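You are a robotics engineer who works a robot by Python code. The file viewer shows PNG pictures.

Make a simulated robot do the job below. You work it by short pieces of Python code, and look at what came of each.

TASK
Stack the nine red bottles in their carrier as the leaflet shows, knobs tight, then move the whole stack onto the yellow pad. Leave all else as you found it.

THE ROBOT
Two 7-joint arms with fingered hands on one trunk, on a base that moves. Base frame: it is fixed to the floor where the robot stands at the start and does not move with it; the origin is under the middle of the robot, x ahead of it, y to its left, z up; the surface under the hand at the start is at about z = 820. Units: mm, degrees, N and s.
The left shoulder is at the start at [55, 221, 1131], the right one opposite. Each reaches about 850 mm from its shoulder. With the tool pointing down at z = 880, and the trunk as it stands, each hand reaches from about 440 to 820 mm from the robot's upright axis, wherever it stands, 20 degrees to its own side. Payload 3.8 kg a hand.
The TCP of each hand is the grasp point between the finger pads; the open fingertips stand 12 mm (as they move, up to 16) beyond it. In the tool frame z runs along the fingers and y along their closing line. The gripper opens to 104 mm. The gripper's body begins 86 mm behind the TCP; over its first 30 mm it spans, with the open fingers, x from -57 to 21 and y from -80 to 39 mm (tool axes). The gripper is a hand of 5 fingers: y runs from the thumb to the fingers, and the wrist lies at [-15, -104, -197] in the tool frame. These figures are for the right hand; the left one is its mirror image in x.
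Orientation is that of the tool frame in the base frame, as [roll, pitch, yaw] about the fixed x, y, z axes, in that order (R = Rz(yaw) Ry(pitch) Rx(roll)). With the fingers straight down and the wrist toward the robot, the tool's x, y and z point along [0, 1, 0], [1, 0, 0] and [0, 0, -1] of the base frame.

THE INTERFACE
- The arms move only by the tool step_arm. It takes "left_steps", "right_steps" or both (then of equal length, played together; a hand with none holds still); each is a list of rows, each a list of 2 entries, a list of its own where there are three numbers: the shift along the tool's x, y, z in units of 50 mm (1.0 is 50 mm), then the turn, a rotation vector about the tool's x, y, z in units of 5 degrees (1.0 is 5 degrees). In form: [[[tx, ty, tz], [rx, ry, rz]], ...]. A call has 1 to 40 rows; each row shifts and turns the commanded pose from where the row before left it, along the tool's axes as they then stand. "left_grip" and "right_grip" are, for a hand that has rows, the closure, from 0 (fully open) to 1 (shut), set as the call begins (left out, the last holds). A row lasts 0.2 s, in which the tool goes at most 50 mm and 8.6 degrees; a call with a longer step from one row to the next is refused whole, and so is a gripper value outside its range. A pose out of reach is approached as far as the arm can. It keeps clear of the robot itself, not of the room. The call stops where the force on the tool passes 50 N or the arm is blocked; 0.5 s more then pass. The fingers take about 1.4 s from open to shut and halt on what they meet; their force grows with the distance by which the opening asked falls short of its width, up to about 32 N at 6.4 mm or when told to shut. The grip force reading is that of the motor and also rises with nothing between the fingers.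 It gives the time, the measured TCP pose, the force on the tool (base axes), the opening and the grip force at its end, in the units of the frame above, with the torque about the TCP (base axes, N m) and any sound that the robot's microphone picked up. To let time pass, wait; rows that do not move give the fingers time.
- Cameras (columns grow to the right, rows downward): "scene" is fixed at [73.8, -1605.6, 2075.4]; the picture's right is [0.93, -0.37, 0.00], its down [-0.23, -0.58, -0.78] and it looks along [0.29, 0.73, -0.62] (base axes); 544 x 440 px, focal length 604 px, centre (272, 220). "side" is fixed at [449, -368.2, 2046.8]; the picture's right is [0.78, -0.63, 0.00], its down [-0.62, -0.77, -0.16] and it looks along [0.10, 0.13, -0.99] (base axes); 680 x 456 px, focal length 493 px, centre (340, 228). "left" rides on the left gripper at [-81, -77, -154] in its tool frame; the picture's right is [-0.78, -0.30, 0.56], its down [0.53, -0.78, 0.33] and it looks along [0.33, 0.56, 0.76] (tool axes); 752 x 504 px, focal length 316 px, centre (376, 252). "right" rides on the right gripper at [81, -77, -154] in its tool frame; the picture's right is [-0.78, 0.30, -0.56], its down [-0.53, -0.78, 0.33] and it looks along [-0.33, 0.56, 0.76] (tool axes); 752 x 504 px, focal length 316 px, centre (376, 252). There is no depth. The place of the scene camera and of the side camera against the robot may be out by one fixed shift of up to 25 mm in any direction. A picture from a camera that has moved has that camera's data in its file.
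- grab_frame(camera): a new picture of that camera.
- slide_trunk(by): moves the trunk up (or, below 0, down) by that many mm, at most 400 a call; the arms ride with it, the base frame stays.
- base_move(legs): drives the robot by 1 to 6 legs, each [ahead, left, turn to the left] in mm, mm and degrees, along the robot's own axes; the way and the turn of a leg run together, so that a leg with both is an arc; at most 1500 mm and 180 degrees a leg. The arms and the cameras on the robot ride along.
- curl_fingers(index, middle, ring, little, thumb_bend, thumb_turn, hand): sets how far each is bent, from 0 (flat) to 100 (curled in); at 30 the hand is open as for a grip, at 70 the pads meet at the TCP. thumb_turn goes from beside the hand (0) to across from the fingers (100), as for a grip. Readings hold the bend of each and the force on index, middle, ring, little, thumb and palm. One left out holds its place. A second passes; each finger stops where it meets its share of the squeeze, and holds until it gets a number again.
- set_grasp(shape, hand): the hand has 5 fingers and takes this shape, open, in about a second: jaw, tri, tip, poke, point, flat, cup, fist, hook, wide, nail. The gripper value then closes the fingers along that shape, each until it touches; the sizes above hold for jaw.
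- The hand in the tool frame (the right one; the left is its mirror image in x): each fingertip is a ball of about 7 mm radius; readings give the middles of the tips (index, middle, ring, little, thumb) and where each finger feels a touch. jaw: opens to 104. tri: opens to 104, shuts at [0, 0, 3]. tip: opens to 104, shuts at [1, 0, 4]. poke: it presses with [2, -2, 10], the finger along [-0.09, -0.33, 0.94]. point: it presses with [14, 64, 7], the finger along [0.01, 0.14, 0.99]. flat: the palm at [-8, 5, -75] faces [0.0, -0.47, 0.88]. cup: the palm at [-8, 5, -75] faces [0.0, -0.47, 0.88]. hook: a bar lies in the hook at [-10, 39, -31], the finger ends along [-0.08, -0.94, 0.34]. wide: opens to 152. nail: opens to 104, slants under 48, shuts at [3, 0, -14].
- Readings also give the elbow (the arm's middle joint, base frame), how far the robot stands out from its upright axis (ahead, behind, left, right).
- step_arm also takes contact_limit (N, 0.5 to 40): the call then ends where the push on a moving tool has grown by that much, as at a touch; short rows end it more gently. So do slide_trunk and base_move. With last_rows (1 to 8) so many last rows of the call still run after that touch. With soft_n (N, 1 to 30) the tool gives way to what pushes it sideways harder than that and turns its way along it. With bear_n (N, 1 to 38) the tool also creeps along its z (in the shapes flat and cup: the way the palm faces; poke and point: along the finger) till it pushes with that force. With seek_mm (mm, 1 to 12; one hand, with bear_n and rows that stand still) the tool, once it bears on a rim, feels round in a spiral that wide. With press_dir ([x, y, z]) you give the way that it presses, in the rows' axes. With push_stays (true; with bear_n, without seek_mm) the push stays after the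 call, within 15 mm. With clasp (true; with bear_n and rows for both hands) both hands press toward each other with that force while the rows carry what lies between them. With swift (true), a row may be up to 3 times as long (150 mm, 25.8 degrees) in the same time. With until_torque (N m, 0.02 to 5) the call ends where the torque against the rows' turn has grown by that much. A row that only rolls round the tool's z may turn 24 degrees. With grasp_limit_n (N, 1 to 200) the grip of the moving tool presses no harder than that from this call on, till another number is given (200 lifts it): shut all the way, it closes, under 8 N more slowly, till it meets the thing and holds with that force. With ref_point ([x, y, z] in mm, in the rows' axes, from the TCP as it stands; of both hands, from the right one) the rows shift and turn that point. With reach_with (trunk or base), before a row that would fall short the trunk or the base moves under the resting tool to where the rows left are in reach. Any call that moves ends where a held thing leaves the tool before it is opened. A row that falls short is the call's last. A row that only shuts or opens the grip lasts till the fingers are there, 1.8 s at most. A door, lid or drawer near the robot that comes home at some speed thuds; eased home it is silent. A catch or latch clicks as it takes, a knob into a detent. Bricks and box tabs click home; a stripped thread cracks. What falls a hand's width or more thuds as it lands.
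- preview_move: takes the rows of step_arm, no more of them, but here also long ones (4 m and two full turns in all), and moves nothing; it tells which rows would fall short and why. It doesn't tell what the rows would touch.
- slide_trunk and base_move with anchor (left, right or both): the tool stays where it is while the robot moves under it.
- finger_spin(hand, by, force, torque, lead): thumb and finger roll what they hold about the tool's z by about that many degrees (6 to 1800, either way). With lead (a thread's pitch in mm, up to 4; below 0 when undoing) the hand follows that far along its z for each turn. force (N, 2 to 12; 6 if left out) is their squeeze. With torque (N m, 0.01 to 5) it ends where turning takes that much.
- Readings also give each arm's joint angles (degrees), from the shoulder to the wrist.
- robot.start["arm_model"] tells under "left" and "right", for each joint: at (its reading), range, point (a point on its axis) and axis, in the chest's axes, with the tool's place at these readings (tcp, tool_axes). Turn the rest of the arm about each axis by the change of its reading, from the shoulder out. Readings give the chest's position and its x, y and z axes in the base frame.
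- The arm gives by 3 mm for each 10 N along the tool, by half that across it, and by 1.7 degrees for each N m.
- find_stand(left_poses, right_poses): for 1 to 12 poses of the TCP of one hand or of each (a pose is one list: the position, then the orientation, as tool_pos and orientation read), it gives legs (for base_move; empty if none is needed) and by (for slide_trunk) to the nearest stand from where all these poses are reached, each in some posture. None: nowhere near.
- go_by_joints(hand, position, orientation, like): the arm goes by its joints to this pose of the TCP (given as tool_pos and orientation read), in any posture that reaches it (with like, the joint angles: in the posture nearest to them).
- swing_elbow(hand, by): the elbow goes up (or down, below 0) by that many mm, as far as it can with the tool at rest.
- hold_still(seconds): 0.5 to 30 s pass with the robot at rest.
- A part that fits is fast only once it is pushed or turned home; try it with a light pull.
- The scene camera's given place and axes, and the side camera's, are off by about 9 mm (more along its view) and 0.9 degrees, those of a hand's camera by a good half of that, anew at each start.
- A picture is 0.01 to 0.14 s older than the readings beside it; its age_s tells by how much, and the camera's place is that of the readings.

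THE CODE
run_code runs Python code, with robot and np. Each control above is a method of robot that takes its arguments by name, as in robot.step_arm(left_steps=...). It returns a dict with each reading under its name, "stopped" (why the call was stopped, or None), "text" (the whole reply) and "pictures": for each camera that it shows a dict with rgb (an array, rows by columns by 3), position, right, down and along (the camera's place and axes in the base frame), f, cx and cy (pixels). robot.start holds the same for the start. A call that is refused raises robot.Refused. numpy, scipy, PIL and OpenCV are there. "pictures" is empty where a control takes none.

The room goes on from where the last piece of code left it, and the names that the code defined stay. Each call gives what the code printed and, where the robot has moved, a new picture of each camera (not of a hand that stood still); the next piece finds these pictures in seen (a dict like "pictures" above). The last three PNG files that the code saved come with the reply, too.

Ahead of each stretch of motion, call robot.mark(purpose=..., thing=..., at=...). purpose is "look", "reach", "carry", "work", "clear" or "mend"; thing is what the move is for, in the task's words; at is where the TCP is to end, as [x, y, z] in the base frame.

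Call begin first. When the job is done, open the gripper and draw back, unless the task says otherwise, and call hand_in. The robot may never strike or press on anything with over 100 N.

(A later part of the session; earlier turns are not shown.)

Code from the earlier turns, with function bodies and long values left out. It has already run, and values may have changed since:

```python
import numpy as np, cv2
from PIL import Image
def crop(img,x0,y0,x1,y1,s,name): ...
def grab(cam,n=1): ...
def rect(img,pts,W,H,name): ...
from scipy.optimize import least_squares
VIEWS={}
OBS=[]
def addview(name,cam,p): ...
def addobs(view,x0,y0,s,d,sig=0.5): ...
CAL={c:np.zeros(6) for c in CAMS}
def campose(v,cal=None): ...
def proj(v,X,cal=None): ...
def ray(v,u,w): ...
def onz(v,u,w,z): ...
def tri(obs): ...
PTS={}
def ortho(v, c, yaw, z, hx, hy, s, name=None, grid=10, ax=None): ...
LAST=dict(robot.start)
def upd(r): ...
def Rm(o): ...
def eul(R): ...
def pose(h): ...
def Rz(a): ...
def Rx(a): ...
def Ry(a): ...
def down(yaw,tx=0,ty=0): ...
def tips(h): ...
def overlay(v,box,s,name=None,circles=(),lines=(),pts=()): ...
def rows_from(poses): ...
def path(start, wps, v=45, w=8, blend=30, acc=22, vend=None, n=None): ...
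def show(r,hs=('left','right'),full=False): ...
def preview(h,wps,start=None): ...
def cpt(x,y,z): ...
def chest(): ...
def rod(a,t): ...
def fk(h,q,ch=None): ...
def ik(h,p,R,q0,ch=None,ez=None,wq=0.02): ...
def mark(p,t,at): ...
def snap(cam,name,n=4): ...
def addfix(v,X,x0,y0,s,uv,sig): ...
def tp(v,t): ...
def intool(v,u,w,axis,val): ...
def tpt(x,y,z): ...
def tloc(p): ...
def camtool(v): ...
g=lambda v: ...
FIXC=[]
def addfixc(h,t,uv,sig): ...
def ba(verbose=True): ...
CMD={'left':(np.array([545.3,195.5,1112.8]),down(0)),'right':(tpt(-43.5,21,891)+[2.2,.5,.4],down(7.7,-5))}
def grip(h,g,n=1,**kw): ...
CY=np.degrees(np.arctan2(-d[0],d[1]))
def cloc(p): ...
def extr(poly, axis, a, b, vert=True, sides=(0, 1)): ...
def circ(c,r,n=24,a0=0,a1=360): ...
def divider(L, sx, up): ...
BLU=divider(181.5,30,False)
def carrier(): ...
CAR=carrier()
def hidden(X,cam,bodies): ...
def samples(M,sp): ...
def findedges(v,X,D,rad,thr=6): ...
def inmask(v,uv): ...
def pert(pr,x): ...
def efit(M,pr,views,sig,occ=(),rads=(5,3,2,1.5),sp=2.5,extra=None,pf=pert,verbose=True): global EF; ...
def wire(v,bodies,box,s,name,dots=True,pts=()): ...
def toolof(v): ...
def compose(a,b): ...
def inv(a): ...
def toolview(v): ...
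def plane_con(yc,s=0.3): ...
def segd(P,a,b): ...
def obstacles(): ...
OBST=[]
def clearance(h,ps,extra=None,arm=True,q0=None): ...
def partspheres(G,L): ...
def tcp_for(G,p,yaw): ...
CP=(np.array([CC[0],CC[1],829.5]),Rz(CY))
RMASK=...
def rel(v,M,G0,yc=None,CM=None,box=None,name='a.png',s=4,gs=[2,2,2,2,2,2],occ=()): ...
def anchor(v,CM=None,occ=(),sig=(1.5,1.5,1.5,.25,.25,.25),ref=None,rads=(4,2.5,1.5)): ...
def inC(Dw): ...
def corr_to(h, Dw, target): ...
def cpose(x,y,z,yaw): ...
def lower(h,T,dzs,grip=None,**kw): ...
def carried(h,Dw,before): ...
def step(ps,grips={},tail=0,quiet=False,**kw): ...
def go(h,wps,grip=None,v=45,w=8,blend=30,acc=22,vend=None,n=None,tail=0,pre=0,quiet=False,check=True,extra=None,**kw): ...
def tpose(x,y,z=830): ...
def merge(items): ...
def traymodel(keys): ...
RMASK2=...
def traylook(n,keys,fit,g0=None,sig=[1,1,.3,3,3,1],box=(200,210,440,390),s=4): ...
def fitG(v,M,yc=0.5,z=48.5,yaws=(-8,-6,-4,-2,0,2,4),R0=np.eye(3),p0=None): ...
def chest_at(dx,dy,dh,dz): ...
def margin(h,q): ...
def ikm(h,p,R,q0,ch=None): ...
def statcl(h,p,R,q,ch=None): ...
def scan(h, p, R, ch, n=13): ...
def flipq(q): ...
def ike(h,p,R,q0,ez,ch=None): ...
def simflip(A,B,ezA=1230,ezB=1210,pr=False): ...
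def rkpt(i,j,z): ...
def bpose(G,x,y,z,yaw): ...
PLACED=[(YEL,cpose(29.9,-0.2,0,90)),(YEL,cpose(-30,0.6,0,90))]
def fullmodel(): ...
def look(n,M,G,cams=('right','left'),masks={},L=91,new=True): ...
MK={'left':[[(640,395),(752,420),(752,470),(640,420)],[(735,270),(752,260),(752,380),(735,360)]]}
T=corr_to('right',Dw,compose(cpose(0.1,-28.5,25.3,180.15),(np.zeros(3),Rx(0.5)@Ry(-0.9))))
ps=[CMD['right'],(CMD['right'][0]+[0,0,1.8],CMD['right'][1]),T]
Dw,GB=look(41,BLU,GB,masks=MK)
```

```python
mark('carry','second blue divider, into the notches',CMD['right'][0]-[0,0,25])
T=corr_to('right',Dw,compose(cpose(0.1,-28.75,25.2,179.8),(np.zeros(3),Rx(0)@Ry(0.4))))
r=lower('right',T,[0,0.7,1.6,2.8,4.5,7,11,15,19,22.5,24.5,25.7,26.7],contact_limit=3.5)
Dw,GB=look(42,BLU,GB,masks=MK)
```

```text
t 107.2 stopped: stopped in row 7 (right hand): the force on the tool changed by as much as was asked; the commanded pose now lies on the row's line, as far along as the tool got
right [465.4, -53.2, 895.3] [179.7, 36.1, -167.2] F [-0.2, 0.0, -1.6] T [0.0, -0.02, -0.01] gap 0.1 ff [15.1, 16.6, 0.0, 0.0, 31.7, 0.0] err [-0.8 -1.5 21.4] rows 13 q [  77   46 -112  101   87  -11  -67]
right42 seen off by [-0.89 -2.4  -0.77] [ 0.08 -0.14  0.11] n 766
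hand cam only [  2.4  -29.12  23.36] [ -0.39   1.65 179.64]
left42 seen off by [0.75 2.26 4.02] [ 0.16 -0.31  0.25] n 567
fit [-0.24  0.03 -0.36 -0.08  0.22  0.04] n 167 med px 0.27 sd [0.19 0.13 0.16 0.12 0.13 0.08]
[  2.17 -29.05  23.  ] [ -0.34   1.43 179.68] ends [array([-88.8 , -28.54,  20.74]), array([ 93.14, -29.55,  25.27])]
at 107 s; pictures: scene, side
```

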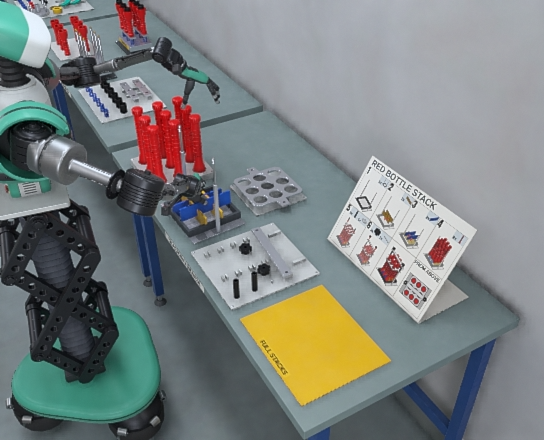

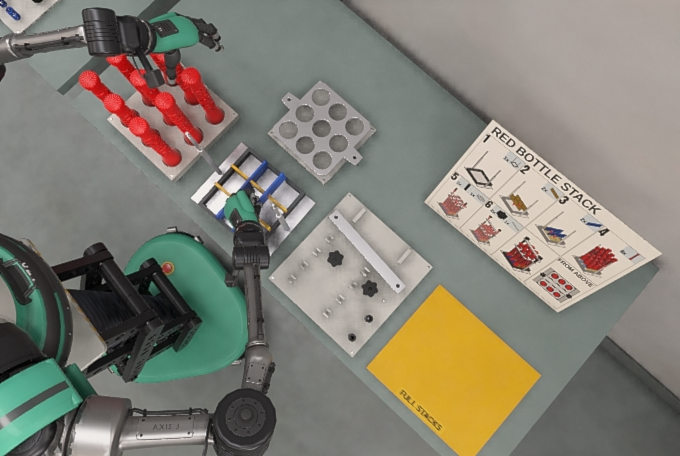

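```python
T=corr_to('right',Dw,compose(cpose(-0.4,-28.5,23.3,180.1),(np.zeros(3),Rx(0)@Ry(1.2))))
r=lower('right',T,[-0.2,-0.1,0.6,1.5,2.6,4.2,7,11,15,19,21.5,23,24,25],contact_limit=4)
Dw,GB=look(43,BLU,GB,masks=MK)
```

```text
t 110.2 stopped: None
right [465.9, -51.0, 875.6] [-179.8, 35.7, -166.4] F [2.0, 1.3, 2.5] T [0.01, 0.03, 0.01] gap 0.1 ff [16.1, 16.2, 0.0, 0.1, 31.0, 0.0] err [2.2 0.4 5. ] rows 14 q [  74   44 -112   98   89  -10  -71]
right43 seen off by [-2.07 -1.66 -1.72] [-0.05  0.06  0.07] n 692
hand cam only [  0.62 -27.64   2.59] [ -0.4    1.05 179.9 ]
left43 seen off by [0.73 2.33 4.56] [ 0.09 -0.27  0.26] n 587
fit [-0.14  0.28 -1.38 -0.33  0.72 -0.  ] n 137 med px 0.23 sd [0.26 0.15 0.19 0.15 0.15 0.11]
[  0.53 -27.34   1.22] [ -0.21   0.28 179.9 ] ends [array([-90.47, -27.18,   0.78]), array([ 91.53, -27.49,   1.66])]
at 110 s; pictures: scene, right, side
```

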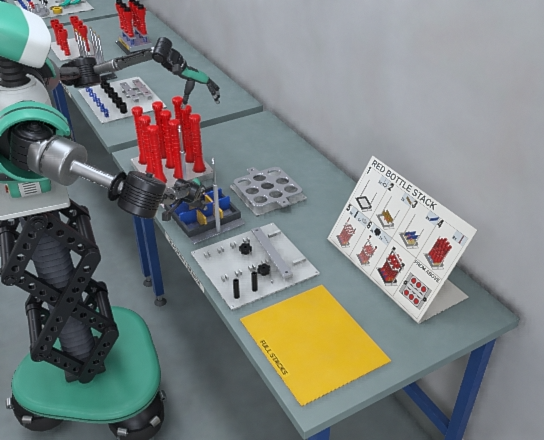

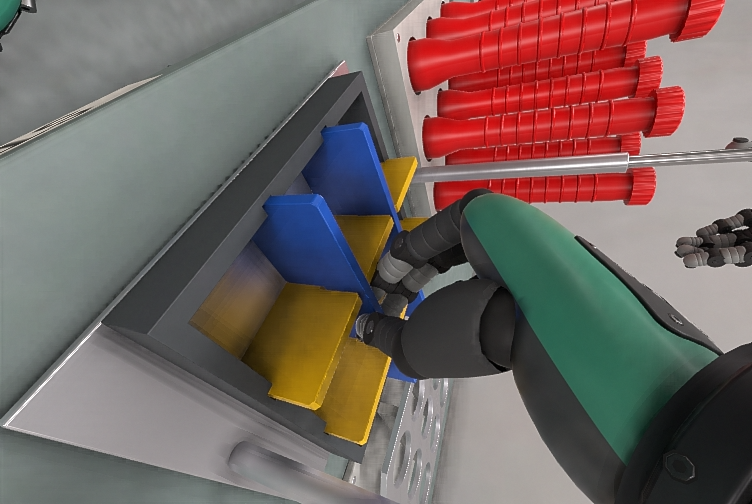

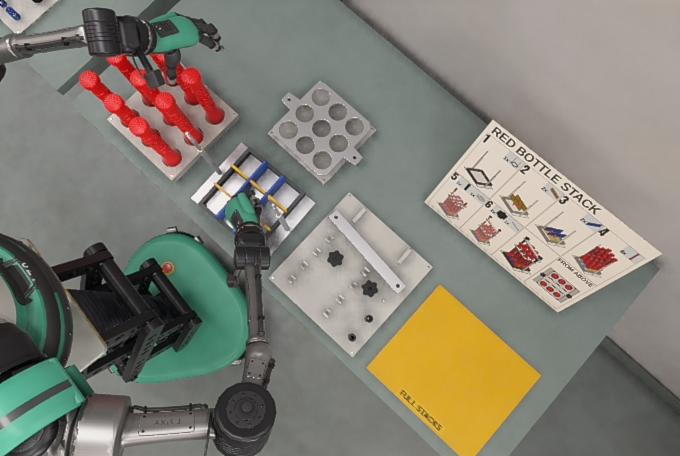

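```python
mark('clear','second blue divider',CMD['right'][0]+[0,0,45])
r=go('right',[CMD['right'][0]+[0,0,45]],grip=0.9,pre=1,acc=15,tail=1)
v=snap('right','right44'); VIEWS[v]['mask']=[RMASK2]; snap('left','left44'); VIEWS['left44']['mask']=MK['left']
q=cpose(0,-29,0,180)
for vv in('right44','left44'): anchor(vv,fullmodel(),occ=[(BLU,q)],rads=(7,4,2.5,1.5),sig=(2,2,2,.4,.4,.4))
o=efit(BLU,q,['right44','left44'],[1]*6,occ=[(fullmodel(),CP)],rads=(3,2,1.5)); D=inC(o); print(D[0],eul(D[1]))
wire(v,[(fullmodel(),CP),(BLU,q)],(150,110,450,450),3,'a.png')
```

```text
clear {'rodR': (23, 3, 10)}
t 112.7 stopped: None
right [461.9, -51.7, 918.3] [-179.8, 35.6, -166.4] F [0.0, -0.1, 0.2] T [-0.01, 0.03, 0.0] gap 10.5 ff [0.0, 0.1, 0.0, 0.0, 0.0, 0.1] err [-1.8 -0.3  2.7] rows 4 q [  79   48 -111  104   84  -14  -64]
right44 seen off by [-0.55 -1.59 -1.58] [ 0.25 -0.78  0.11] n 822
left44 seen off by [0.79 2.27 4.06] [ 0.13 -0.32  0.23] n 585
fit [-0.33  0.56 -1.18  0.22  0.75  0.3 ] n 230 med px 0.17 sd [0.22 0.14 0.2  0.12 0.15 0.08]
[ -0.23 -28.39  -1.18] [  -0.35   -0.7  -179.7 ]
at 113 s; pictures: scene, right, side, a.png
```

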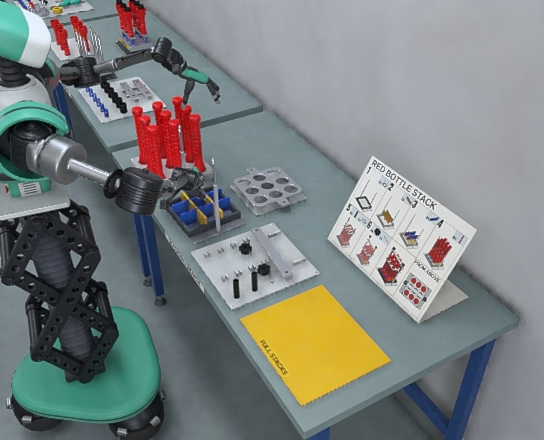

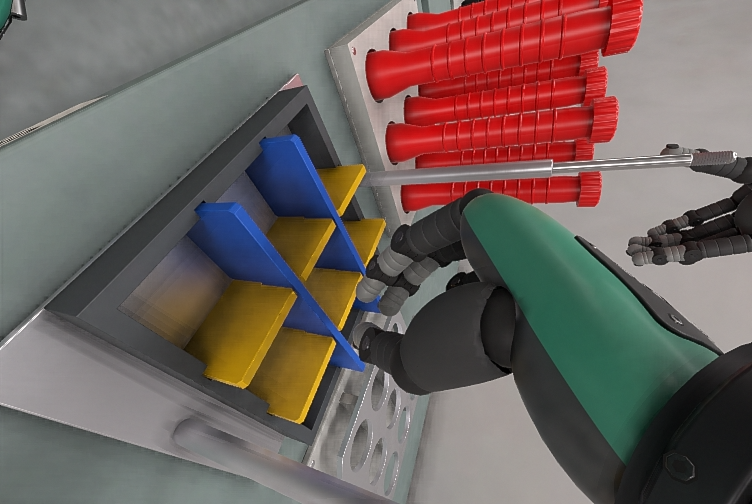

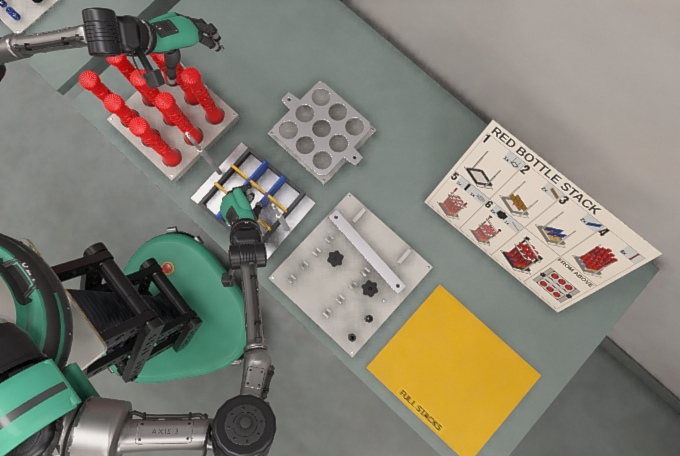

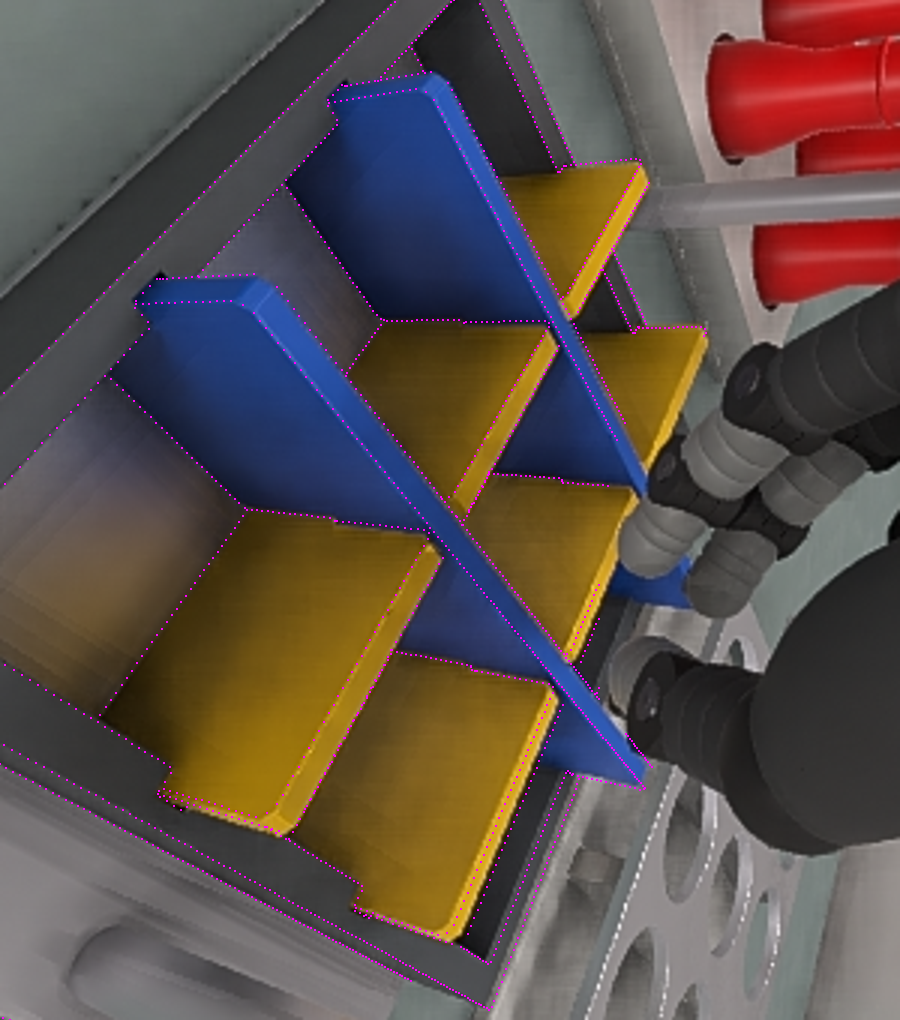

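```python
PLACED.append((BLU,cpose(0,-28.7,0,180)))
def sideview(v,c,zc,hz,hy,s,grid=10):
    cp=campose(v)[0]; d=np.array([c[0]-cp[0],c[1]-cp[1],0]); d/=np.linalg.norm(d); ey=np.array([-d[1],d[0],0])
    return ortho(v,c,0,zc,hz,hy,s,ax=([0,0,1],ey),grid=grid)
b=rkpt(-1,-1,0); print(b)
ims=[sideview(v,b,960,140,35,4) for v in('right30','right37','right26')]+[sideview('right37',rkpt(0,-1,0),960,140,35,4),sideview('right26',cpt(0,112.5,0),980,140,35,4)]
o=Image.new('RGB',(280*5,1120)); [o.paste(im,(280*i,0)) for i,im in enumerate(ims)]; o.save('a.png')
anchor('side26',fullmodel() if 0 else CAR,occ=PLACED[:2])
ims=[ortho(v,rkpt(0,0,0),7.7,1072,110,110,3.5) for v in('side26','left44')]
o=Image.new('RGB',(1540,770)); [o.paste(im,(770*i,0)) for i,im in enumerate(ims)]; o.save('b.png')
```

```text
[372.04 186.21   0.  ]
side26 seen off by [-0.1  -0.44  1.21] [ 0.07 -0.37  0.14] n 751
at 113 s; pictures: a.png, b.png
```

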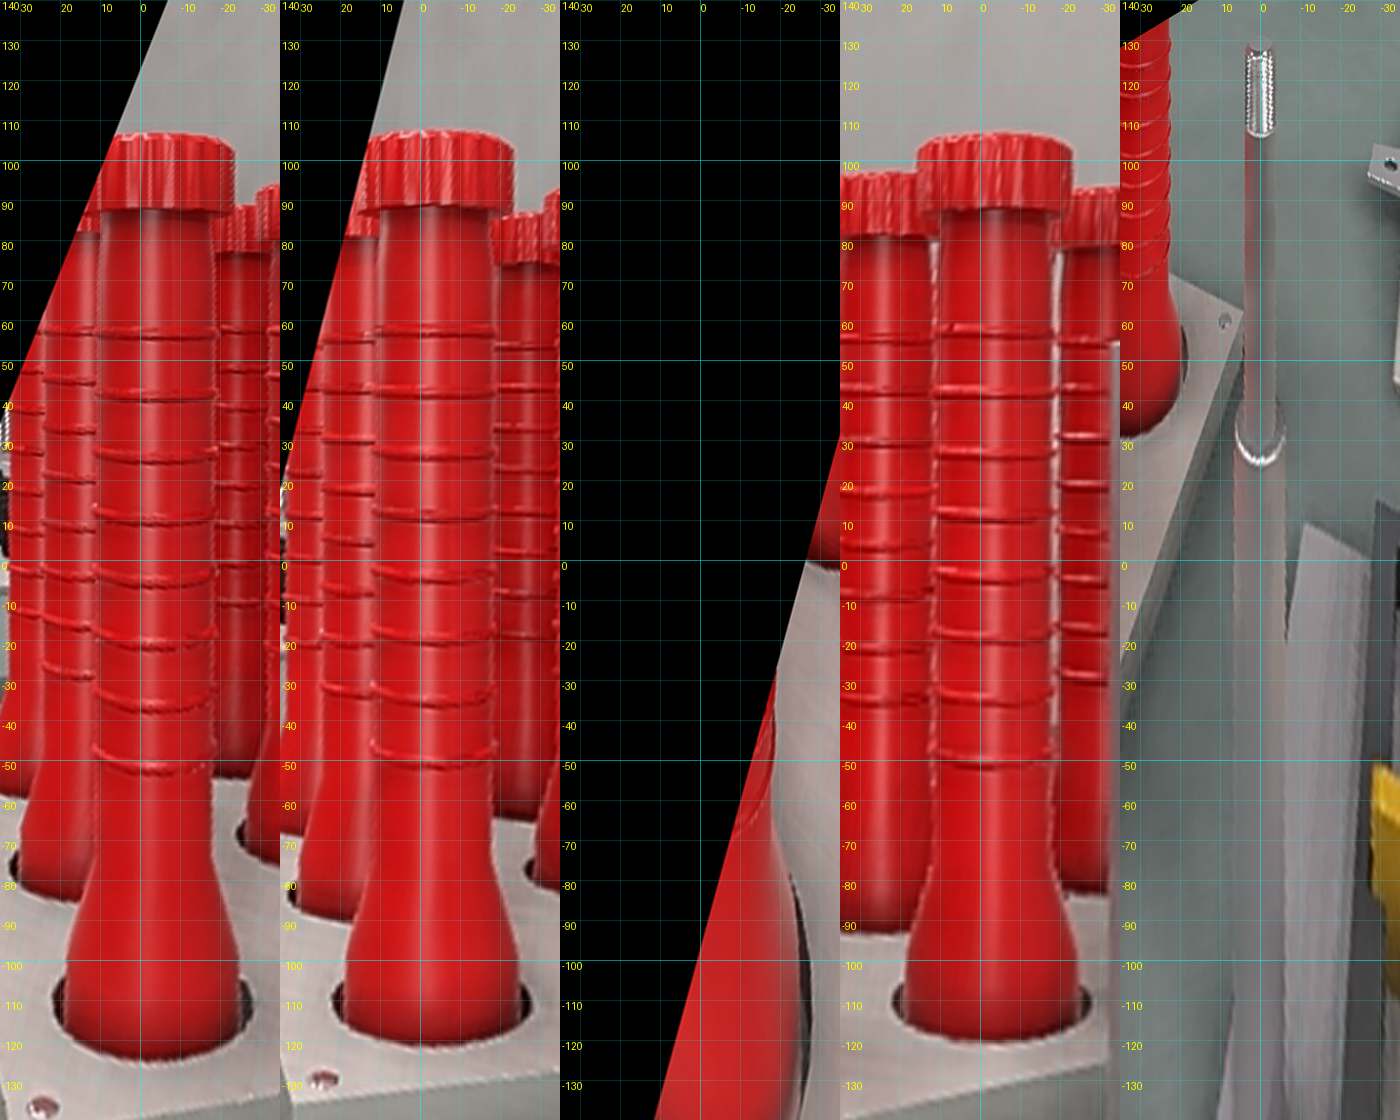

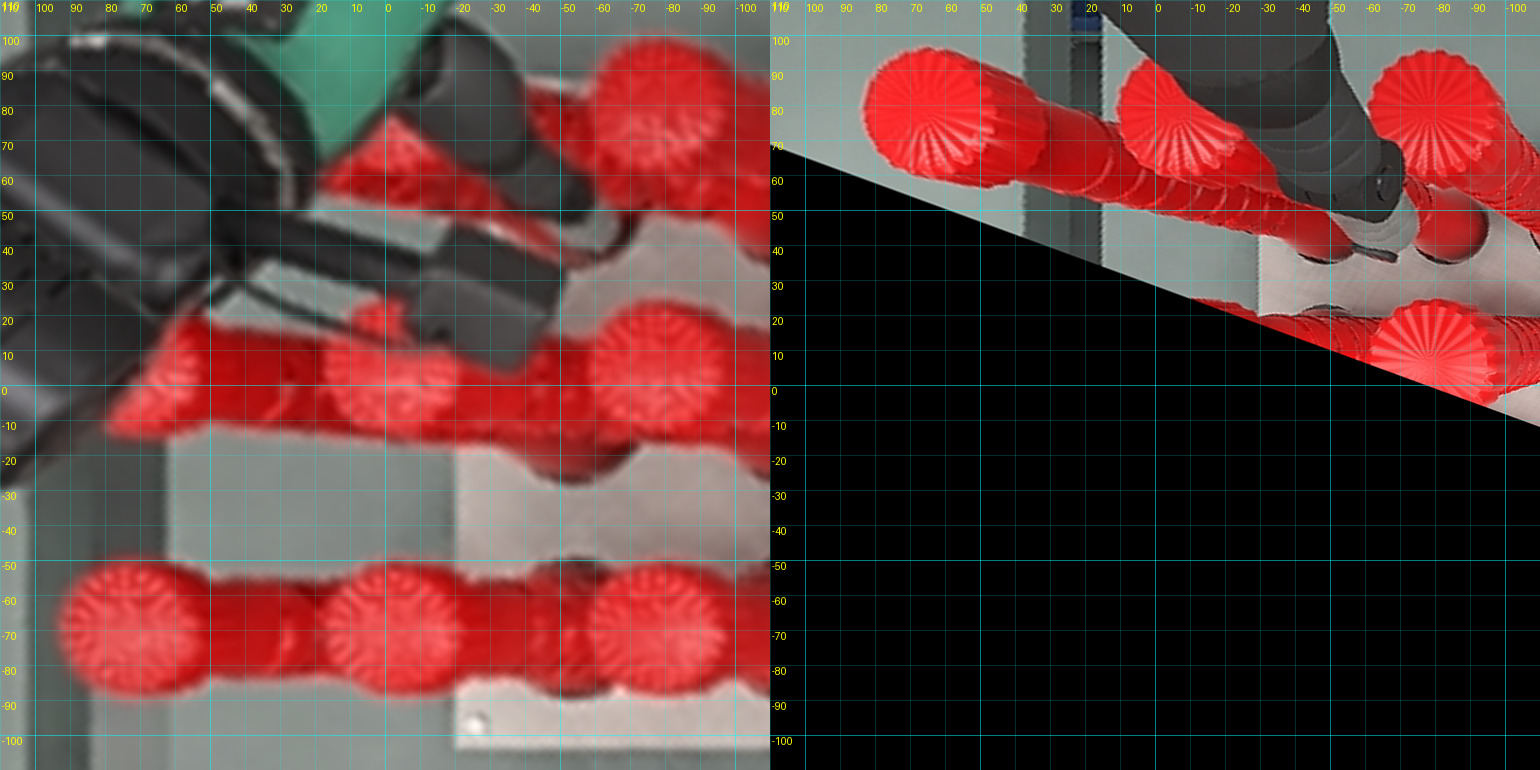

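```python
RKC=np.array([440,262,0])+Rz(7.7)@np.array([0.5,5,0])
def rkpt(i,j,z): return RKC+Rz(7.7)@np.array([75*i,75*j,z])
ims=[ortho(v,rkpt(0,0,0),7.7,1064,105,105,3.5,grid=15) for v in('side26','left44')]
o=Image.new('RGB',(1470,735)); [o.paste(im,(735*i,0)) for i,im in enumerate(ims)]; o.save('a.png')
HPc=(PTS['hpL']+PTS['hpR'])/2; d=PTS['hpL']-PTS['hpR']; HPy=np.degrees(np.arctan2(-d[0],d[1])); print(HPc,HPy,np.linalg.norm(d))
ortho('left0',HPc,HPy,HPc[2],100,135,5,'b.png')
```

```text
[712.29   8.6  857.68] 7.796612122098638 225.84538132725874
at 113 s; pictures: a.png, b.png
```

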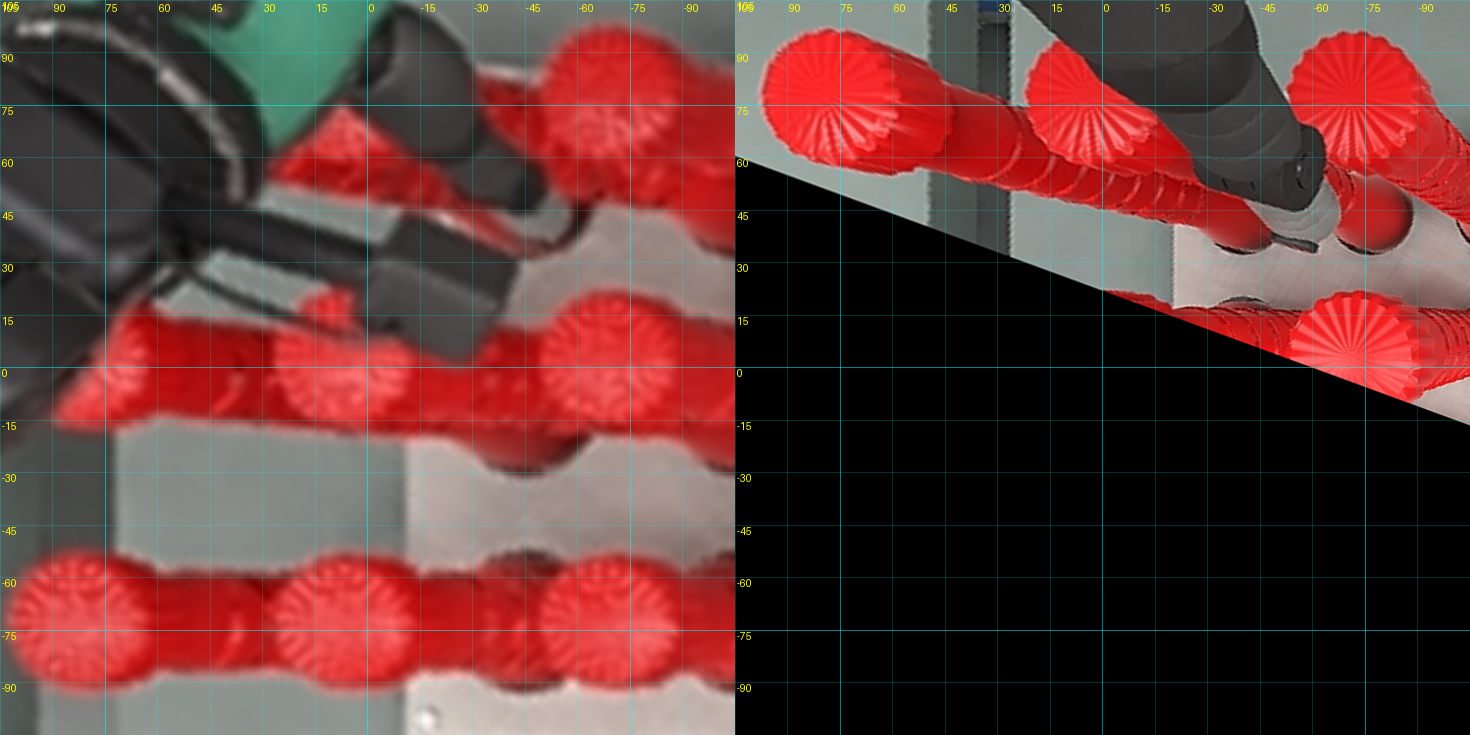

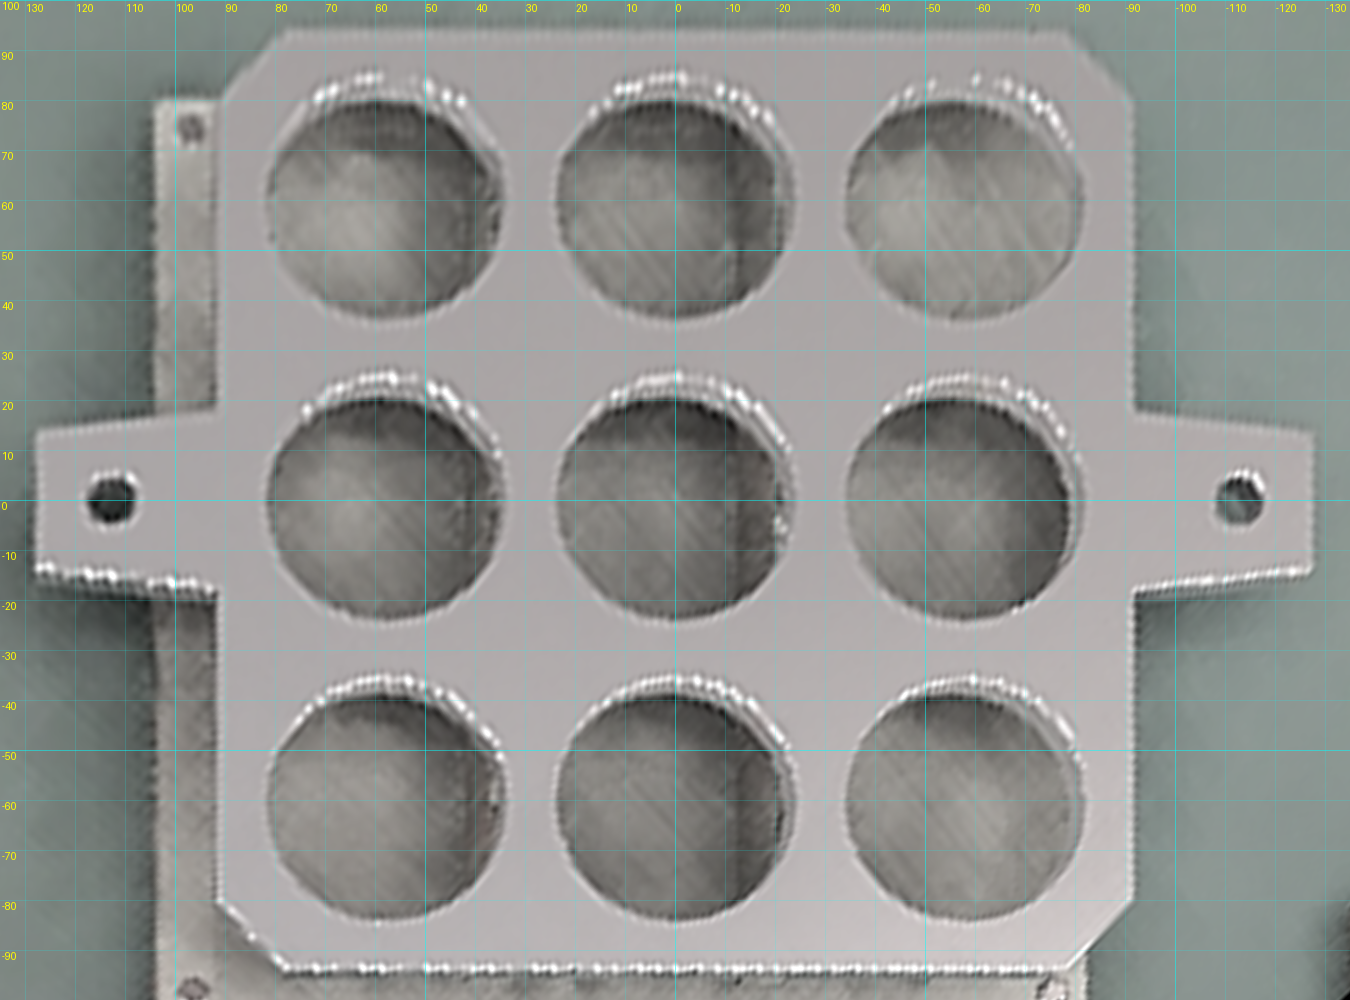

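```python
RKC=RKC+Rz(7.7)@np.array([2.3,5,0])
RL=down(CY-45)
ql=np.array(LAST['left_joint angles'])
for lab,p in [(f'rk{i}{j}',rkpt(i,j,z)) for i in(-1,1) for j in(-1,1) for z in(1061,1122)]+[(f'c{i}{j}',cpt(60*i,58*j,z)) for i in(-1,1) for j in(-1,1) for z in(1061,1122)]:
    q,e=ikm('left',p,RL,ql); print(lab,p.round(0),q.round(0),round(e,1),margin('left',q).min().round(0),fk('left',q)[2][3].round(0))
seq=[rkpt(1,-1,1061),rkpt(1,-1,1122),cpt(60,-58,1122),cpt(60,-58,1061),cpt(-60,-58,1122),cpt(-60,-58,1061),rkpt(-1,-1,1122),rkpt(-1,-1,1061),rkpt(-1,1,1061),rkpt(-1,1,1122),rkpt(1,1,1061)]
print(robot.preview_move(left_steps=rows_from([CMD['left']]+[(p,RL) for p in seq]))['text'])
```

```text
rk-1-1 [ 377.  188. 1061.] [ 40.  79. -45. 136.  66. -57.  22.] 0.0 8.0 [  80.  504. 1251.]
rk-1-1 [ 377.  188. 1122.] [ 42.  77. -34. 136.  75. -67.  21.] 0.0 8.0 [  88.  502. 1252.]
rk-11 [ 357.  337. 1061.] [ 63. 106. -73. 128.  99. -41. -16.] 0.0 16.0 [ -25.  511. 1330.]
rk-11 [ 357.  337. 1122.] [ -4.  49.  31. 129.  76. -95. -14.] 0.0 15.0 [  24.  451. 1115.]
rk1-1 [ 526.  208. 1061.] [ 47.  52. -40. 102.  66. -69.   0.] 0.0 42.0 [ 172.  439. 1177.]
rk1-1 [ 526.  208. 1122.] [ 52.  50. -36. 102.  68. -78.   1.] 0.0 37.0 [ 187.  434. 1191.]
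rk11 [ 506.  357. 1061.] [ 32.  64. -21.  95.  82. -68. -21.] 0.0 47.0 [ 109.  480. 1194.]
rk11 [ 506.  357. 1122.] [ 39.  63. -19.  95.  82. -77. -19.] 0.0 38.0 [ 124.  478. 1204.]
c-1-1 [ 416.  -90. 1061.] [ 57.  17. -64. 110.  36. -85.  41.] 0.0 30.0 [ 259.  281. 1146.]
c-1-1 [ 416.  -90. 1122.] [ 63.  15. -61. 111.  42. -91.  42.] 0.0 24.0 [ 277.  272. 1176.]
c-11 [ 395.   25. 1061.] [ 49.  39. -56. 127.  43. -82.  37.] 0.0 17.0 [ 207.  386. 1148.]
c-11 [ 395.   25. 1122.] [ 56.  36. -52. 128.  51. -90.  37.] 0.0 16.0 [ 230.  376. 1170.]
c1-1 [ 534.  -67. 1061.] [ 62.  13. -59.  86.  43. -75.  25.] 0.0 36.0 [ 276.  264. 1170.]
c1-1 [ 534.  -67. 1122.] [ 68.  12. -57.  87.  47. -81.  25.] 0.0 34.0 [ 288.  259. 1197.]
c11 [ 513.   47. 1061.] [ 55.  33. -53. 103.  50. -75.  20.] 0.0 40.0 [ 235.  360. 1161.]
c11 [ 513.   47. 1122.] [ 61.  31. -50. 103.  54. -82.  21.] 0.0 33.0 [ 251.  354. 1183.]
every row is in reach
left fingertips at the last pose, as now bent (base frame): [[550.0, 319.0, 1059.0], [561.0, 333.0, 1058.0], [571.0, 346.0, 1062.0], [577.0, 360.0, 1081.0], [457.0, 391.0, 1060.0]]
at 113 s; pictures: scene, side
```

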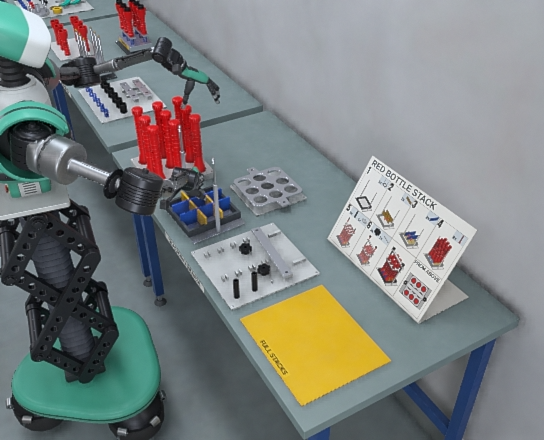

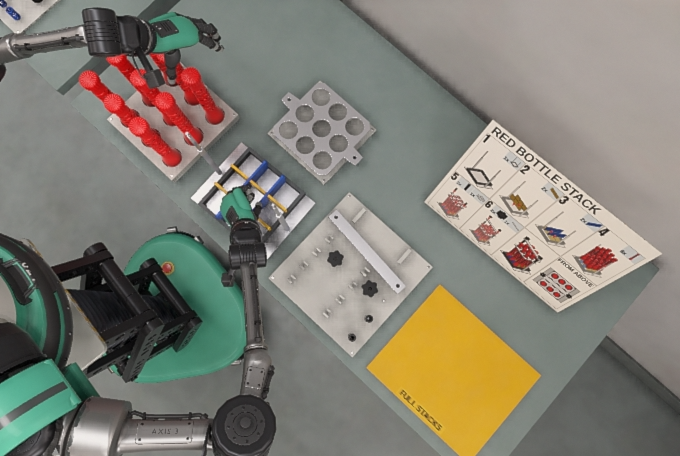

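```python
OBST[:]=[(f'b{i}{j}',rkpt(i,j,850),rkpt(i,j,1045),21) for i in(-1,0,1) for j in(-1,0,1)]
PARK=(np.array([455,-275,985.]),down(52,0,-12))
mark('clear','carrier (make room for the bottles)',PARK[0])
r=go('right',[(cpt(-80,-55,935),down(85,0,-30)),(cpt(-88,-170,960),down(62,0,-20)),PARK],v=45,blend=35,acc=18)
mark('reach','red bottle 1',rkpt(1,-1,1061))
r=upd(robot.set_grasp(shape='tri',hand='left'))
r=go('left',[(rkpt(1,-1,1092),RL)],grip=0.52,acc=16,tail=1,check=False); print(r['left_fingertips'])
LMASK=[(752-a,b) for a,b in RMASK]
v=snap('left','left45'); snap('right','right45')
overlay(v,(230,180,560,480),3,'a.png',circles=[(t,7) for t in tips('left')[[0,1,4]]],lines=[[e[0] for e in circ(rkpt(i,j,1064),19.5)]+[rkpt(i,j,1064)+[19.5,0,0]] for i in(0,1) for j in(-1,0)],pts=list(PTS.values()))
```

```text
clear {'rodR': (25, 0, 10)}
t 115.2 stopped: None
right [455.0, -276.6, 988.1] [180.0, 11.8, 142.3] F [-0.4, -0.4, -0.9] T [-0.01, 0.0, 0.02] gap 9.7 ff [0.0, 0.0, 0.1, 0.1, 0.0, 0.0] err [ 0.  -1.6  3.1] rows 10 q [ 70  79 -87 113  81 -37 -22]
t 117.9 stopped: None
left [525.6, 208.2, 1092.2] [180.0, 0.1, 55.5] F [-0.2, 0.6, 0.6] T [0.01, 0.04, 0.0] gap 48.5 ff [0.0, 0.0, 0.0, 0.0, 0.0, 0.1] err [-0.2  0.2  0.2] rows 7 q [ 51  52 -40 102  68 -72   1]
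[[-8.9, 32.4, 3.6], [8.9, 32.0, 4.1], [24.7, -7.5, -54.6], [36.1, -8.7, -61.7], [0.7, -33.1, 2.5]]
at 118 s; pictures: scene, right, left, side, a.png
```

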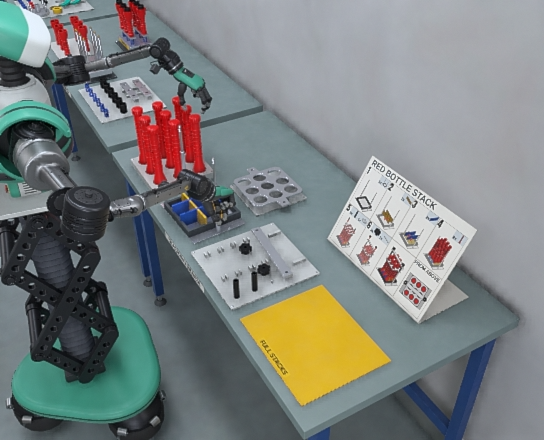

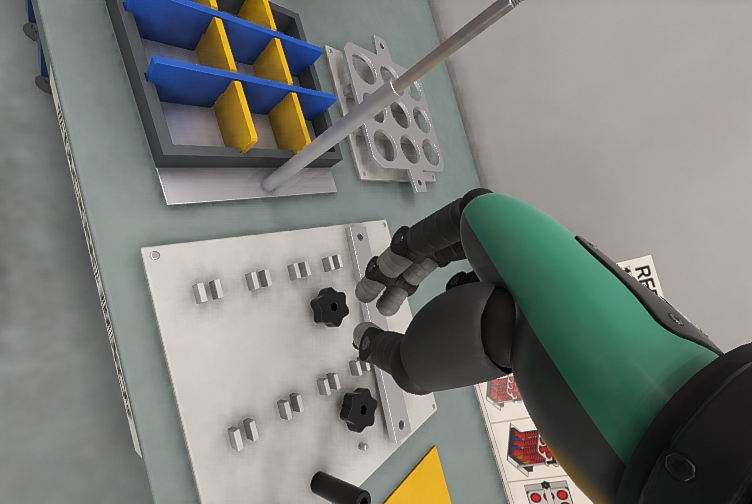

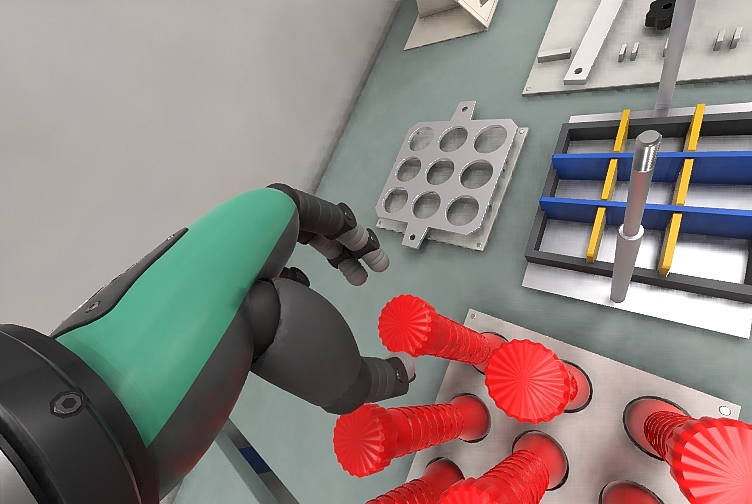

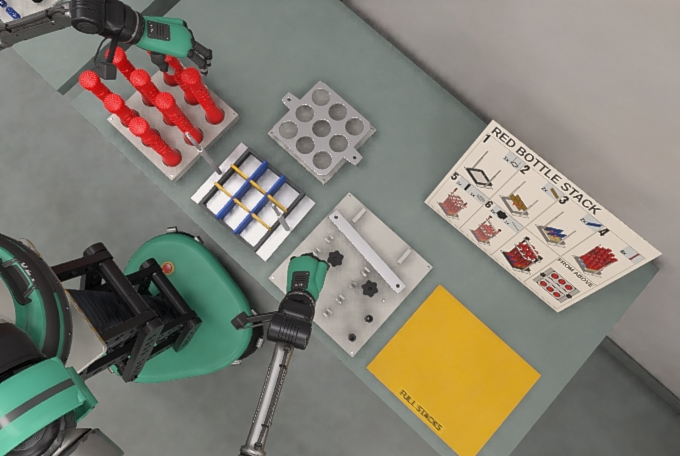

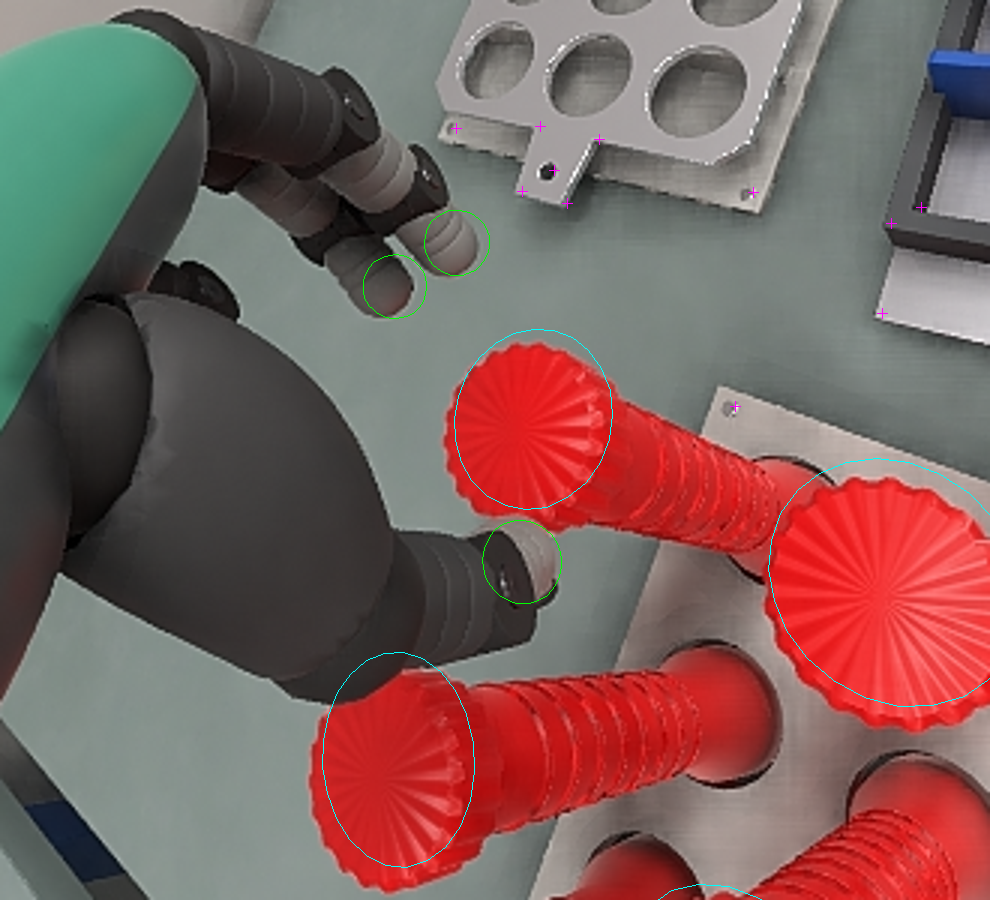

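```python
addobs('left45',230,180,3,dict(hpL=(547,172),eLfo=(516,192),eLno=(565,207),eLfi=(534,127),eLni=(594,142),stFL=(450,130),stNL=(747,194),rkFR=(729,409),cFL=(876,318),iFL=(916,209),rFL=(888,228)))
addfixc('left',[-8.9,32.2,3.8],(230+449/3,180+246/3),1.5); addfixc('left',[8.9,32.2,3.8],(230+383/3,180+288/3),1.5)
def edgeobs(v,CM,ref):
    anchor(v,CM,ref=ref,sig=(2,2,2,.4,.4,.4),rads=(5,3,2,1.5)); P,_=samples(CM,2.5); (vv,i,e,n),=EF
    X=ref[0]+P[i]@ref[1].T; ok=np.abs(((proj(v,X)-e)*n).sum(1))<1; return X[ok],e[ok],n[ok]
EO={}
VIEWS['left45']['mask']=[]
EO['left45']=edgeobs('left45',fullmodel(),CP); EO['left44']=edgeobs('left44',fullmodel(),CP); EO['left7']=edgeobs('left7',CAR,CP)
def calhand(h,views,tipsig=1):
    def res(x):
        cal=dict(CAL); cal[h]=x[:6]; r=[x[:3]/3,x[3:6]/.35]
        for k,v in enumerate(views):
            VIEWS[v]['corr']=x[6+6*k:12+6*k]; r.append(VIEWS[v]['corr']/np.array([1,1,1,.2,.2,.2]))
            ob=[o for o in OBS if o[0]==v]
            if ob: r.append((proj(v,np.array([PTS[o[1]] for o in ob]),cal)-np.array([o[2:4] for o in ob])).ravel()/.6)
            if v in EO: X,e,n=EO[v]; r.append(((proj(v,X,cal)-e)*n).sum(1)/1.5)
        for hh,t,uv,sg in FIXC:
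            if hh==h: r.append((proj('T'+h,t,cal)-uv)/sg/tipsig)
        return np.concatenate(r)
    s=least_squares(res,np.concatenate([CAL[h],np.zeros(6*len(views))]),loss='soft_l1',f_scale=2); res(s.x); print(CAL[h],'->',s.x[:6]); CAL[h]=s.x[:6]
    for v in views: print(v,VIEWS[v]['corr'])
    print([(proj('T'+h,t)-uv).round(1) for hh,t,uv,sg in FIXC if hh==h])
calhand('left',['left0','left7','left44','left45'])
print(toolof('left45')[0],CMD['left'][0])
ims=[ortho(v,rkpt(0,0,0),7.7,1064,105,105,3.5,grid=15) for v in('left45','left44')]
o=Image.new('RGB',(1470,735)); [o.paste(im,(735*i,0)) for i,im in enumerate(ims)]; o.save('a.png')
```

```text
left45 seen off by [2.5  2.97 1.03] [ 0.38 -0.24  0.23] n 1416
left44 seen off by [ 0.22 -0.05 -1.95] [ 0.35 -0.04  0.09] n 639
left7 seen off by [-0.05  0.03  0.34] [0.03 0.04 0.01] n 338
[-3.21  0.2   1.38 -0.13  0.17 -0.48] -> [-3.42  0.38  2.34 -0.03  0.28 -0.41]
left0 [-0.52 -0.08  0.39  0.01  0.02  0.2 ]
left7 [-0.4  -0.12 -0.42 -0.04  0.1  -0.04]
left44 [ 0.3  -0.38 -2.44 -0.23  0.12 -0.16]
left45 [-0.93 -0.82 -0.28 -0.17  0.18 -0.05]
[array([-0.5, -0.4]), array([-0.2,  0.6]), array([-0.8,  0.5]), array([-1.6, -0.7]), array([-0.9, -0.7])]
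[ 526.34  207.91 1092.86] [ 525.81  208.01 1092.  ]
at 118 s; pictures: a.png
```

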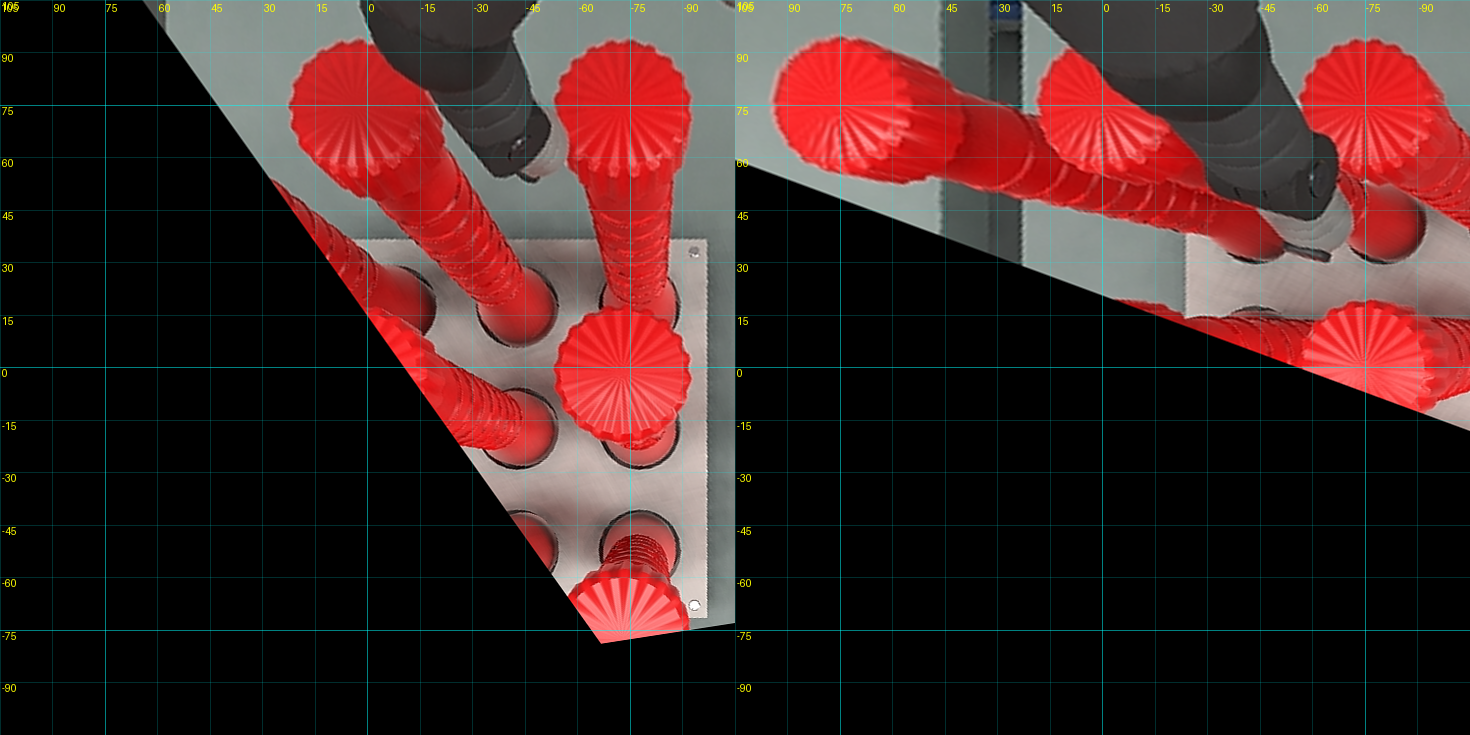

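```python
RKC=RKC+Rz(7.7)@np.array([-0.8,1.7,0])
GO=-RL[:,1]*0.8
r=go('left',[(rkpt(1,-1,1056.5)+GO,RL)],v=14,acc=9,check=False,contact_limit=None or 5); print(r.get('left_touch'))
if r['stopped'] is None:
    r=grip('left',1.0); print(r['left_touch'],r['left_fingertips'])
    mark('carry','red bottle 1, to the far right cell',cpt(60,-58,1057))
    r=go('left',[CMD['left'][0]+[0,0,62]],v=25,acc=10,check=False,tail=2); print(r['left_touch'],r['left_mean force'])
    v=snap('left','left46'); snap('scene','scene46')
    overlay(v,(300,220,560,420),4,'a.png'); 
```

```text
t 119.8 stopped: None
left [523.4, 209.6, 1056.8] [-179.8, 0.2, 55.7] F [0.3, -0.6, -0.2] T [-0.03, -0.01, -0.02] gap 48.7 ff [0.1, 0.1, 0.0, 0.0, 0.0, 0.0] err [-0.7 -0.4  0.3] rows 4 q [ 47  53 -41 102  67 -68   1]
None
t 121.3 stopped: None
left [523.4, 209.4, 1056.5] [-179.8, 0.2, 55.7] F [-0.2, 0.2, 0.3] T [0.01, -0.01, 0.01] gap 27.1 ff [14.7, 14.4, 0.0, 0.1, 30.3, 0.0] err [-0.7 -0.6  0. ] rows 1 q [ 46  53 -41 102  67 -68   1]
[[-8.5, 17.0, 4.2], [6.7, 18.8, 4.7], None, None, [0.3, -18.0, 2.8]] [[-10.2, 21.3, 3.9], [9.0, 23.6, 3.9], [23.4, -6.6, -60.5], [35.8, -8.3, -66.2], [0.3, -22.7, 2.5]]
t 122.8 stopped: None
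left [525.5, 210.4, 1118.3] [-179.8, 0.2, 55.7] F [0.2, -0.6, -0.9] T [-0.01, 0.04, 0.01] gap 25.8 ff [17.3, 14.9, 0.0, 0.1, 30.8, 0.1] err [ 1.4  0.4 -0.2] rows 5 q [ 53  52 -39 102  70 -76   2]
[[-7.1, 17.6, 3.6], [7.7, 17.9, 4.3], None, None, [-1.3, -19.2, 3.2]] [0.01, 0.63, -0.33]
at 123 s; pictures: scene, left, side, a.png
```

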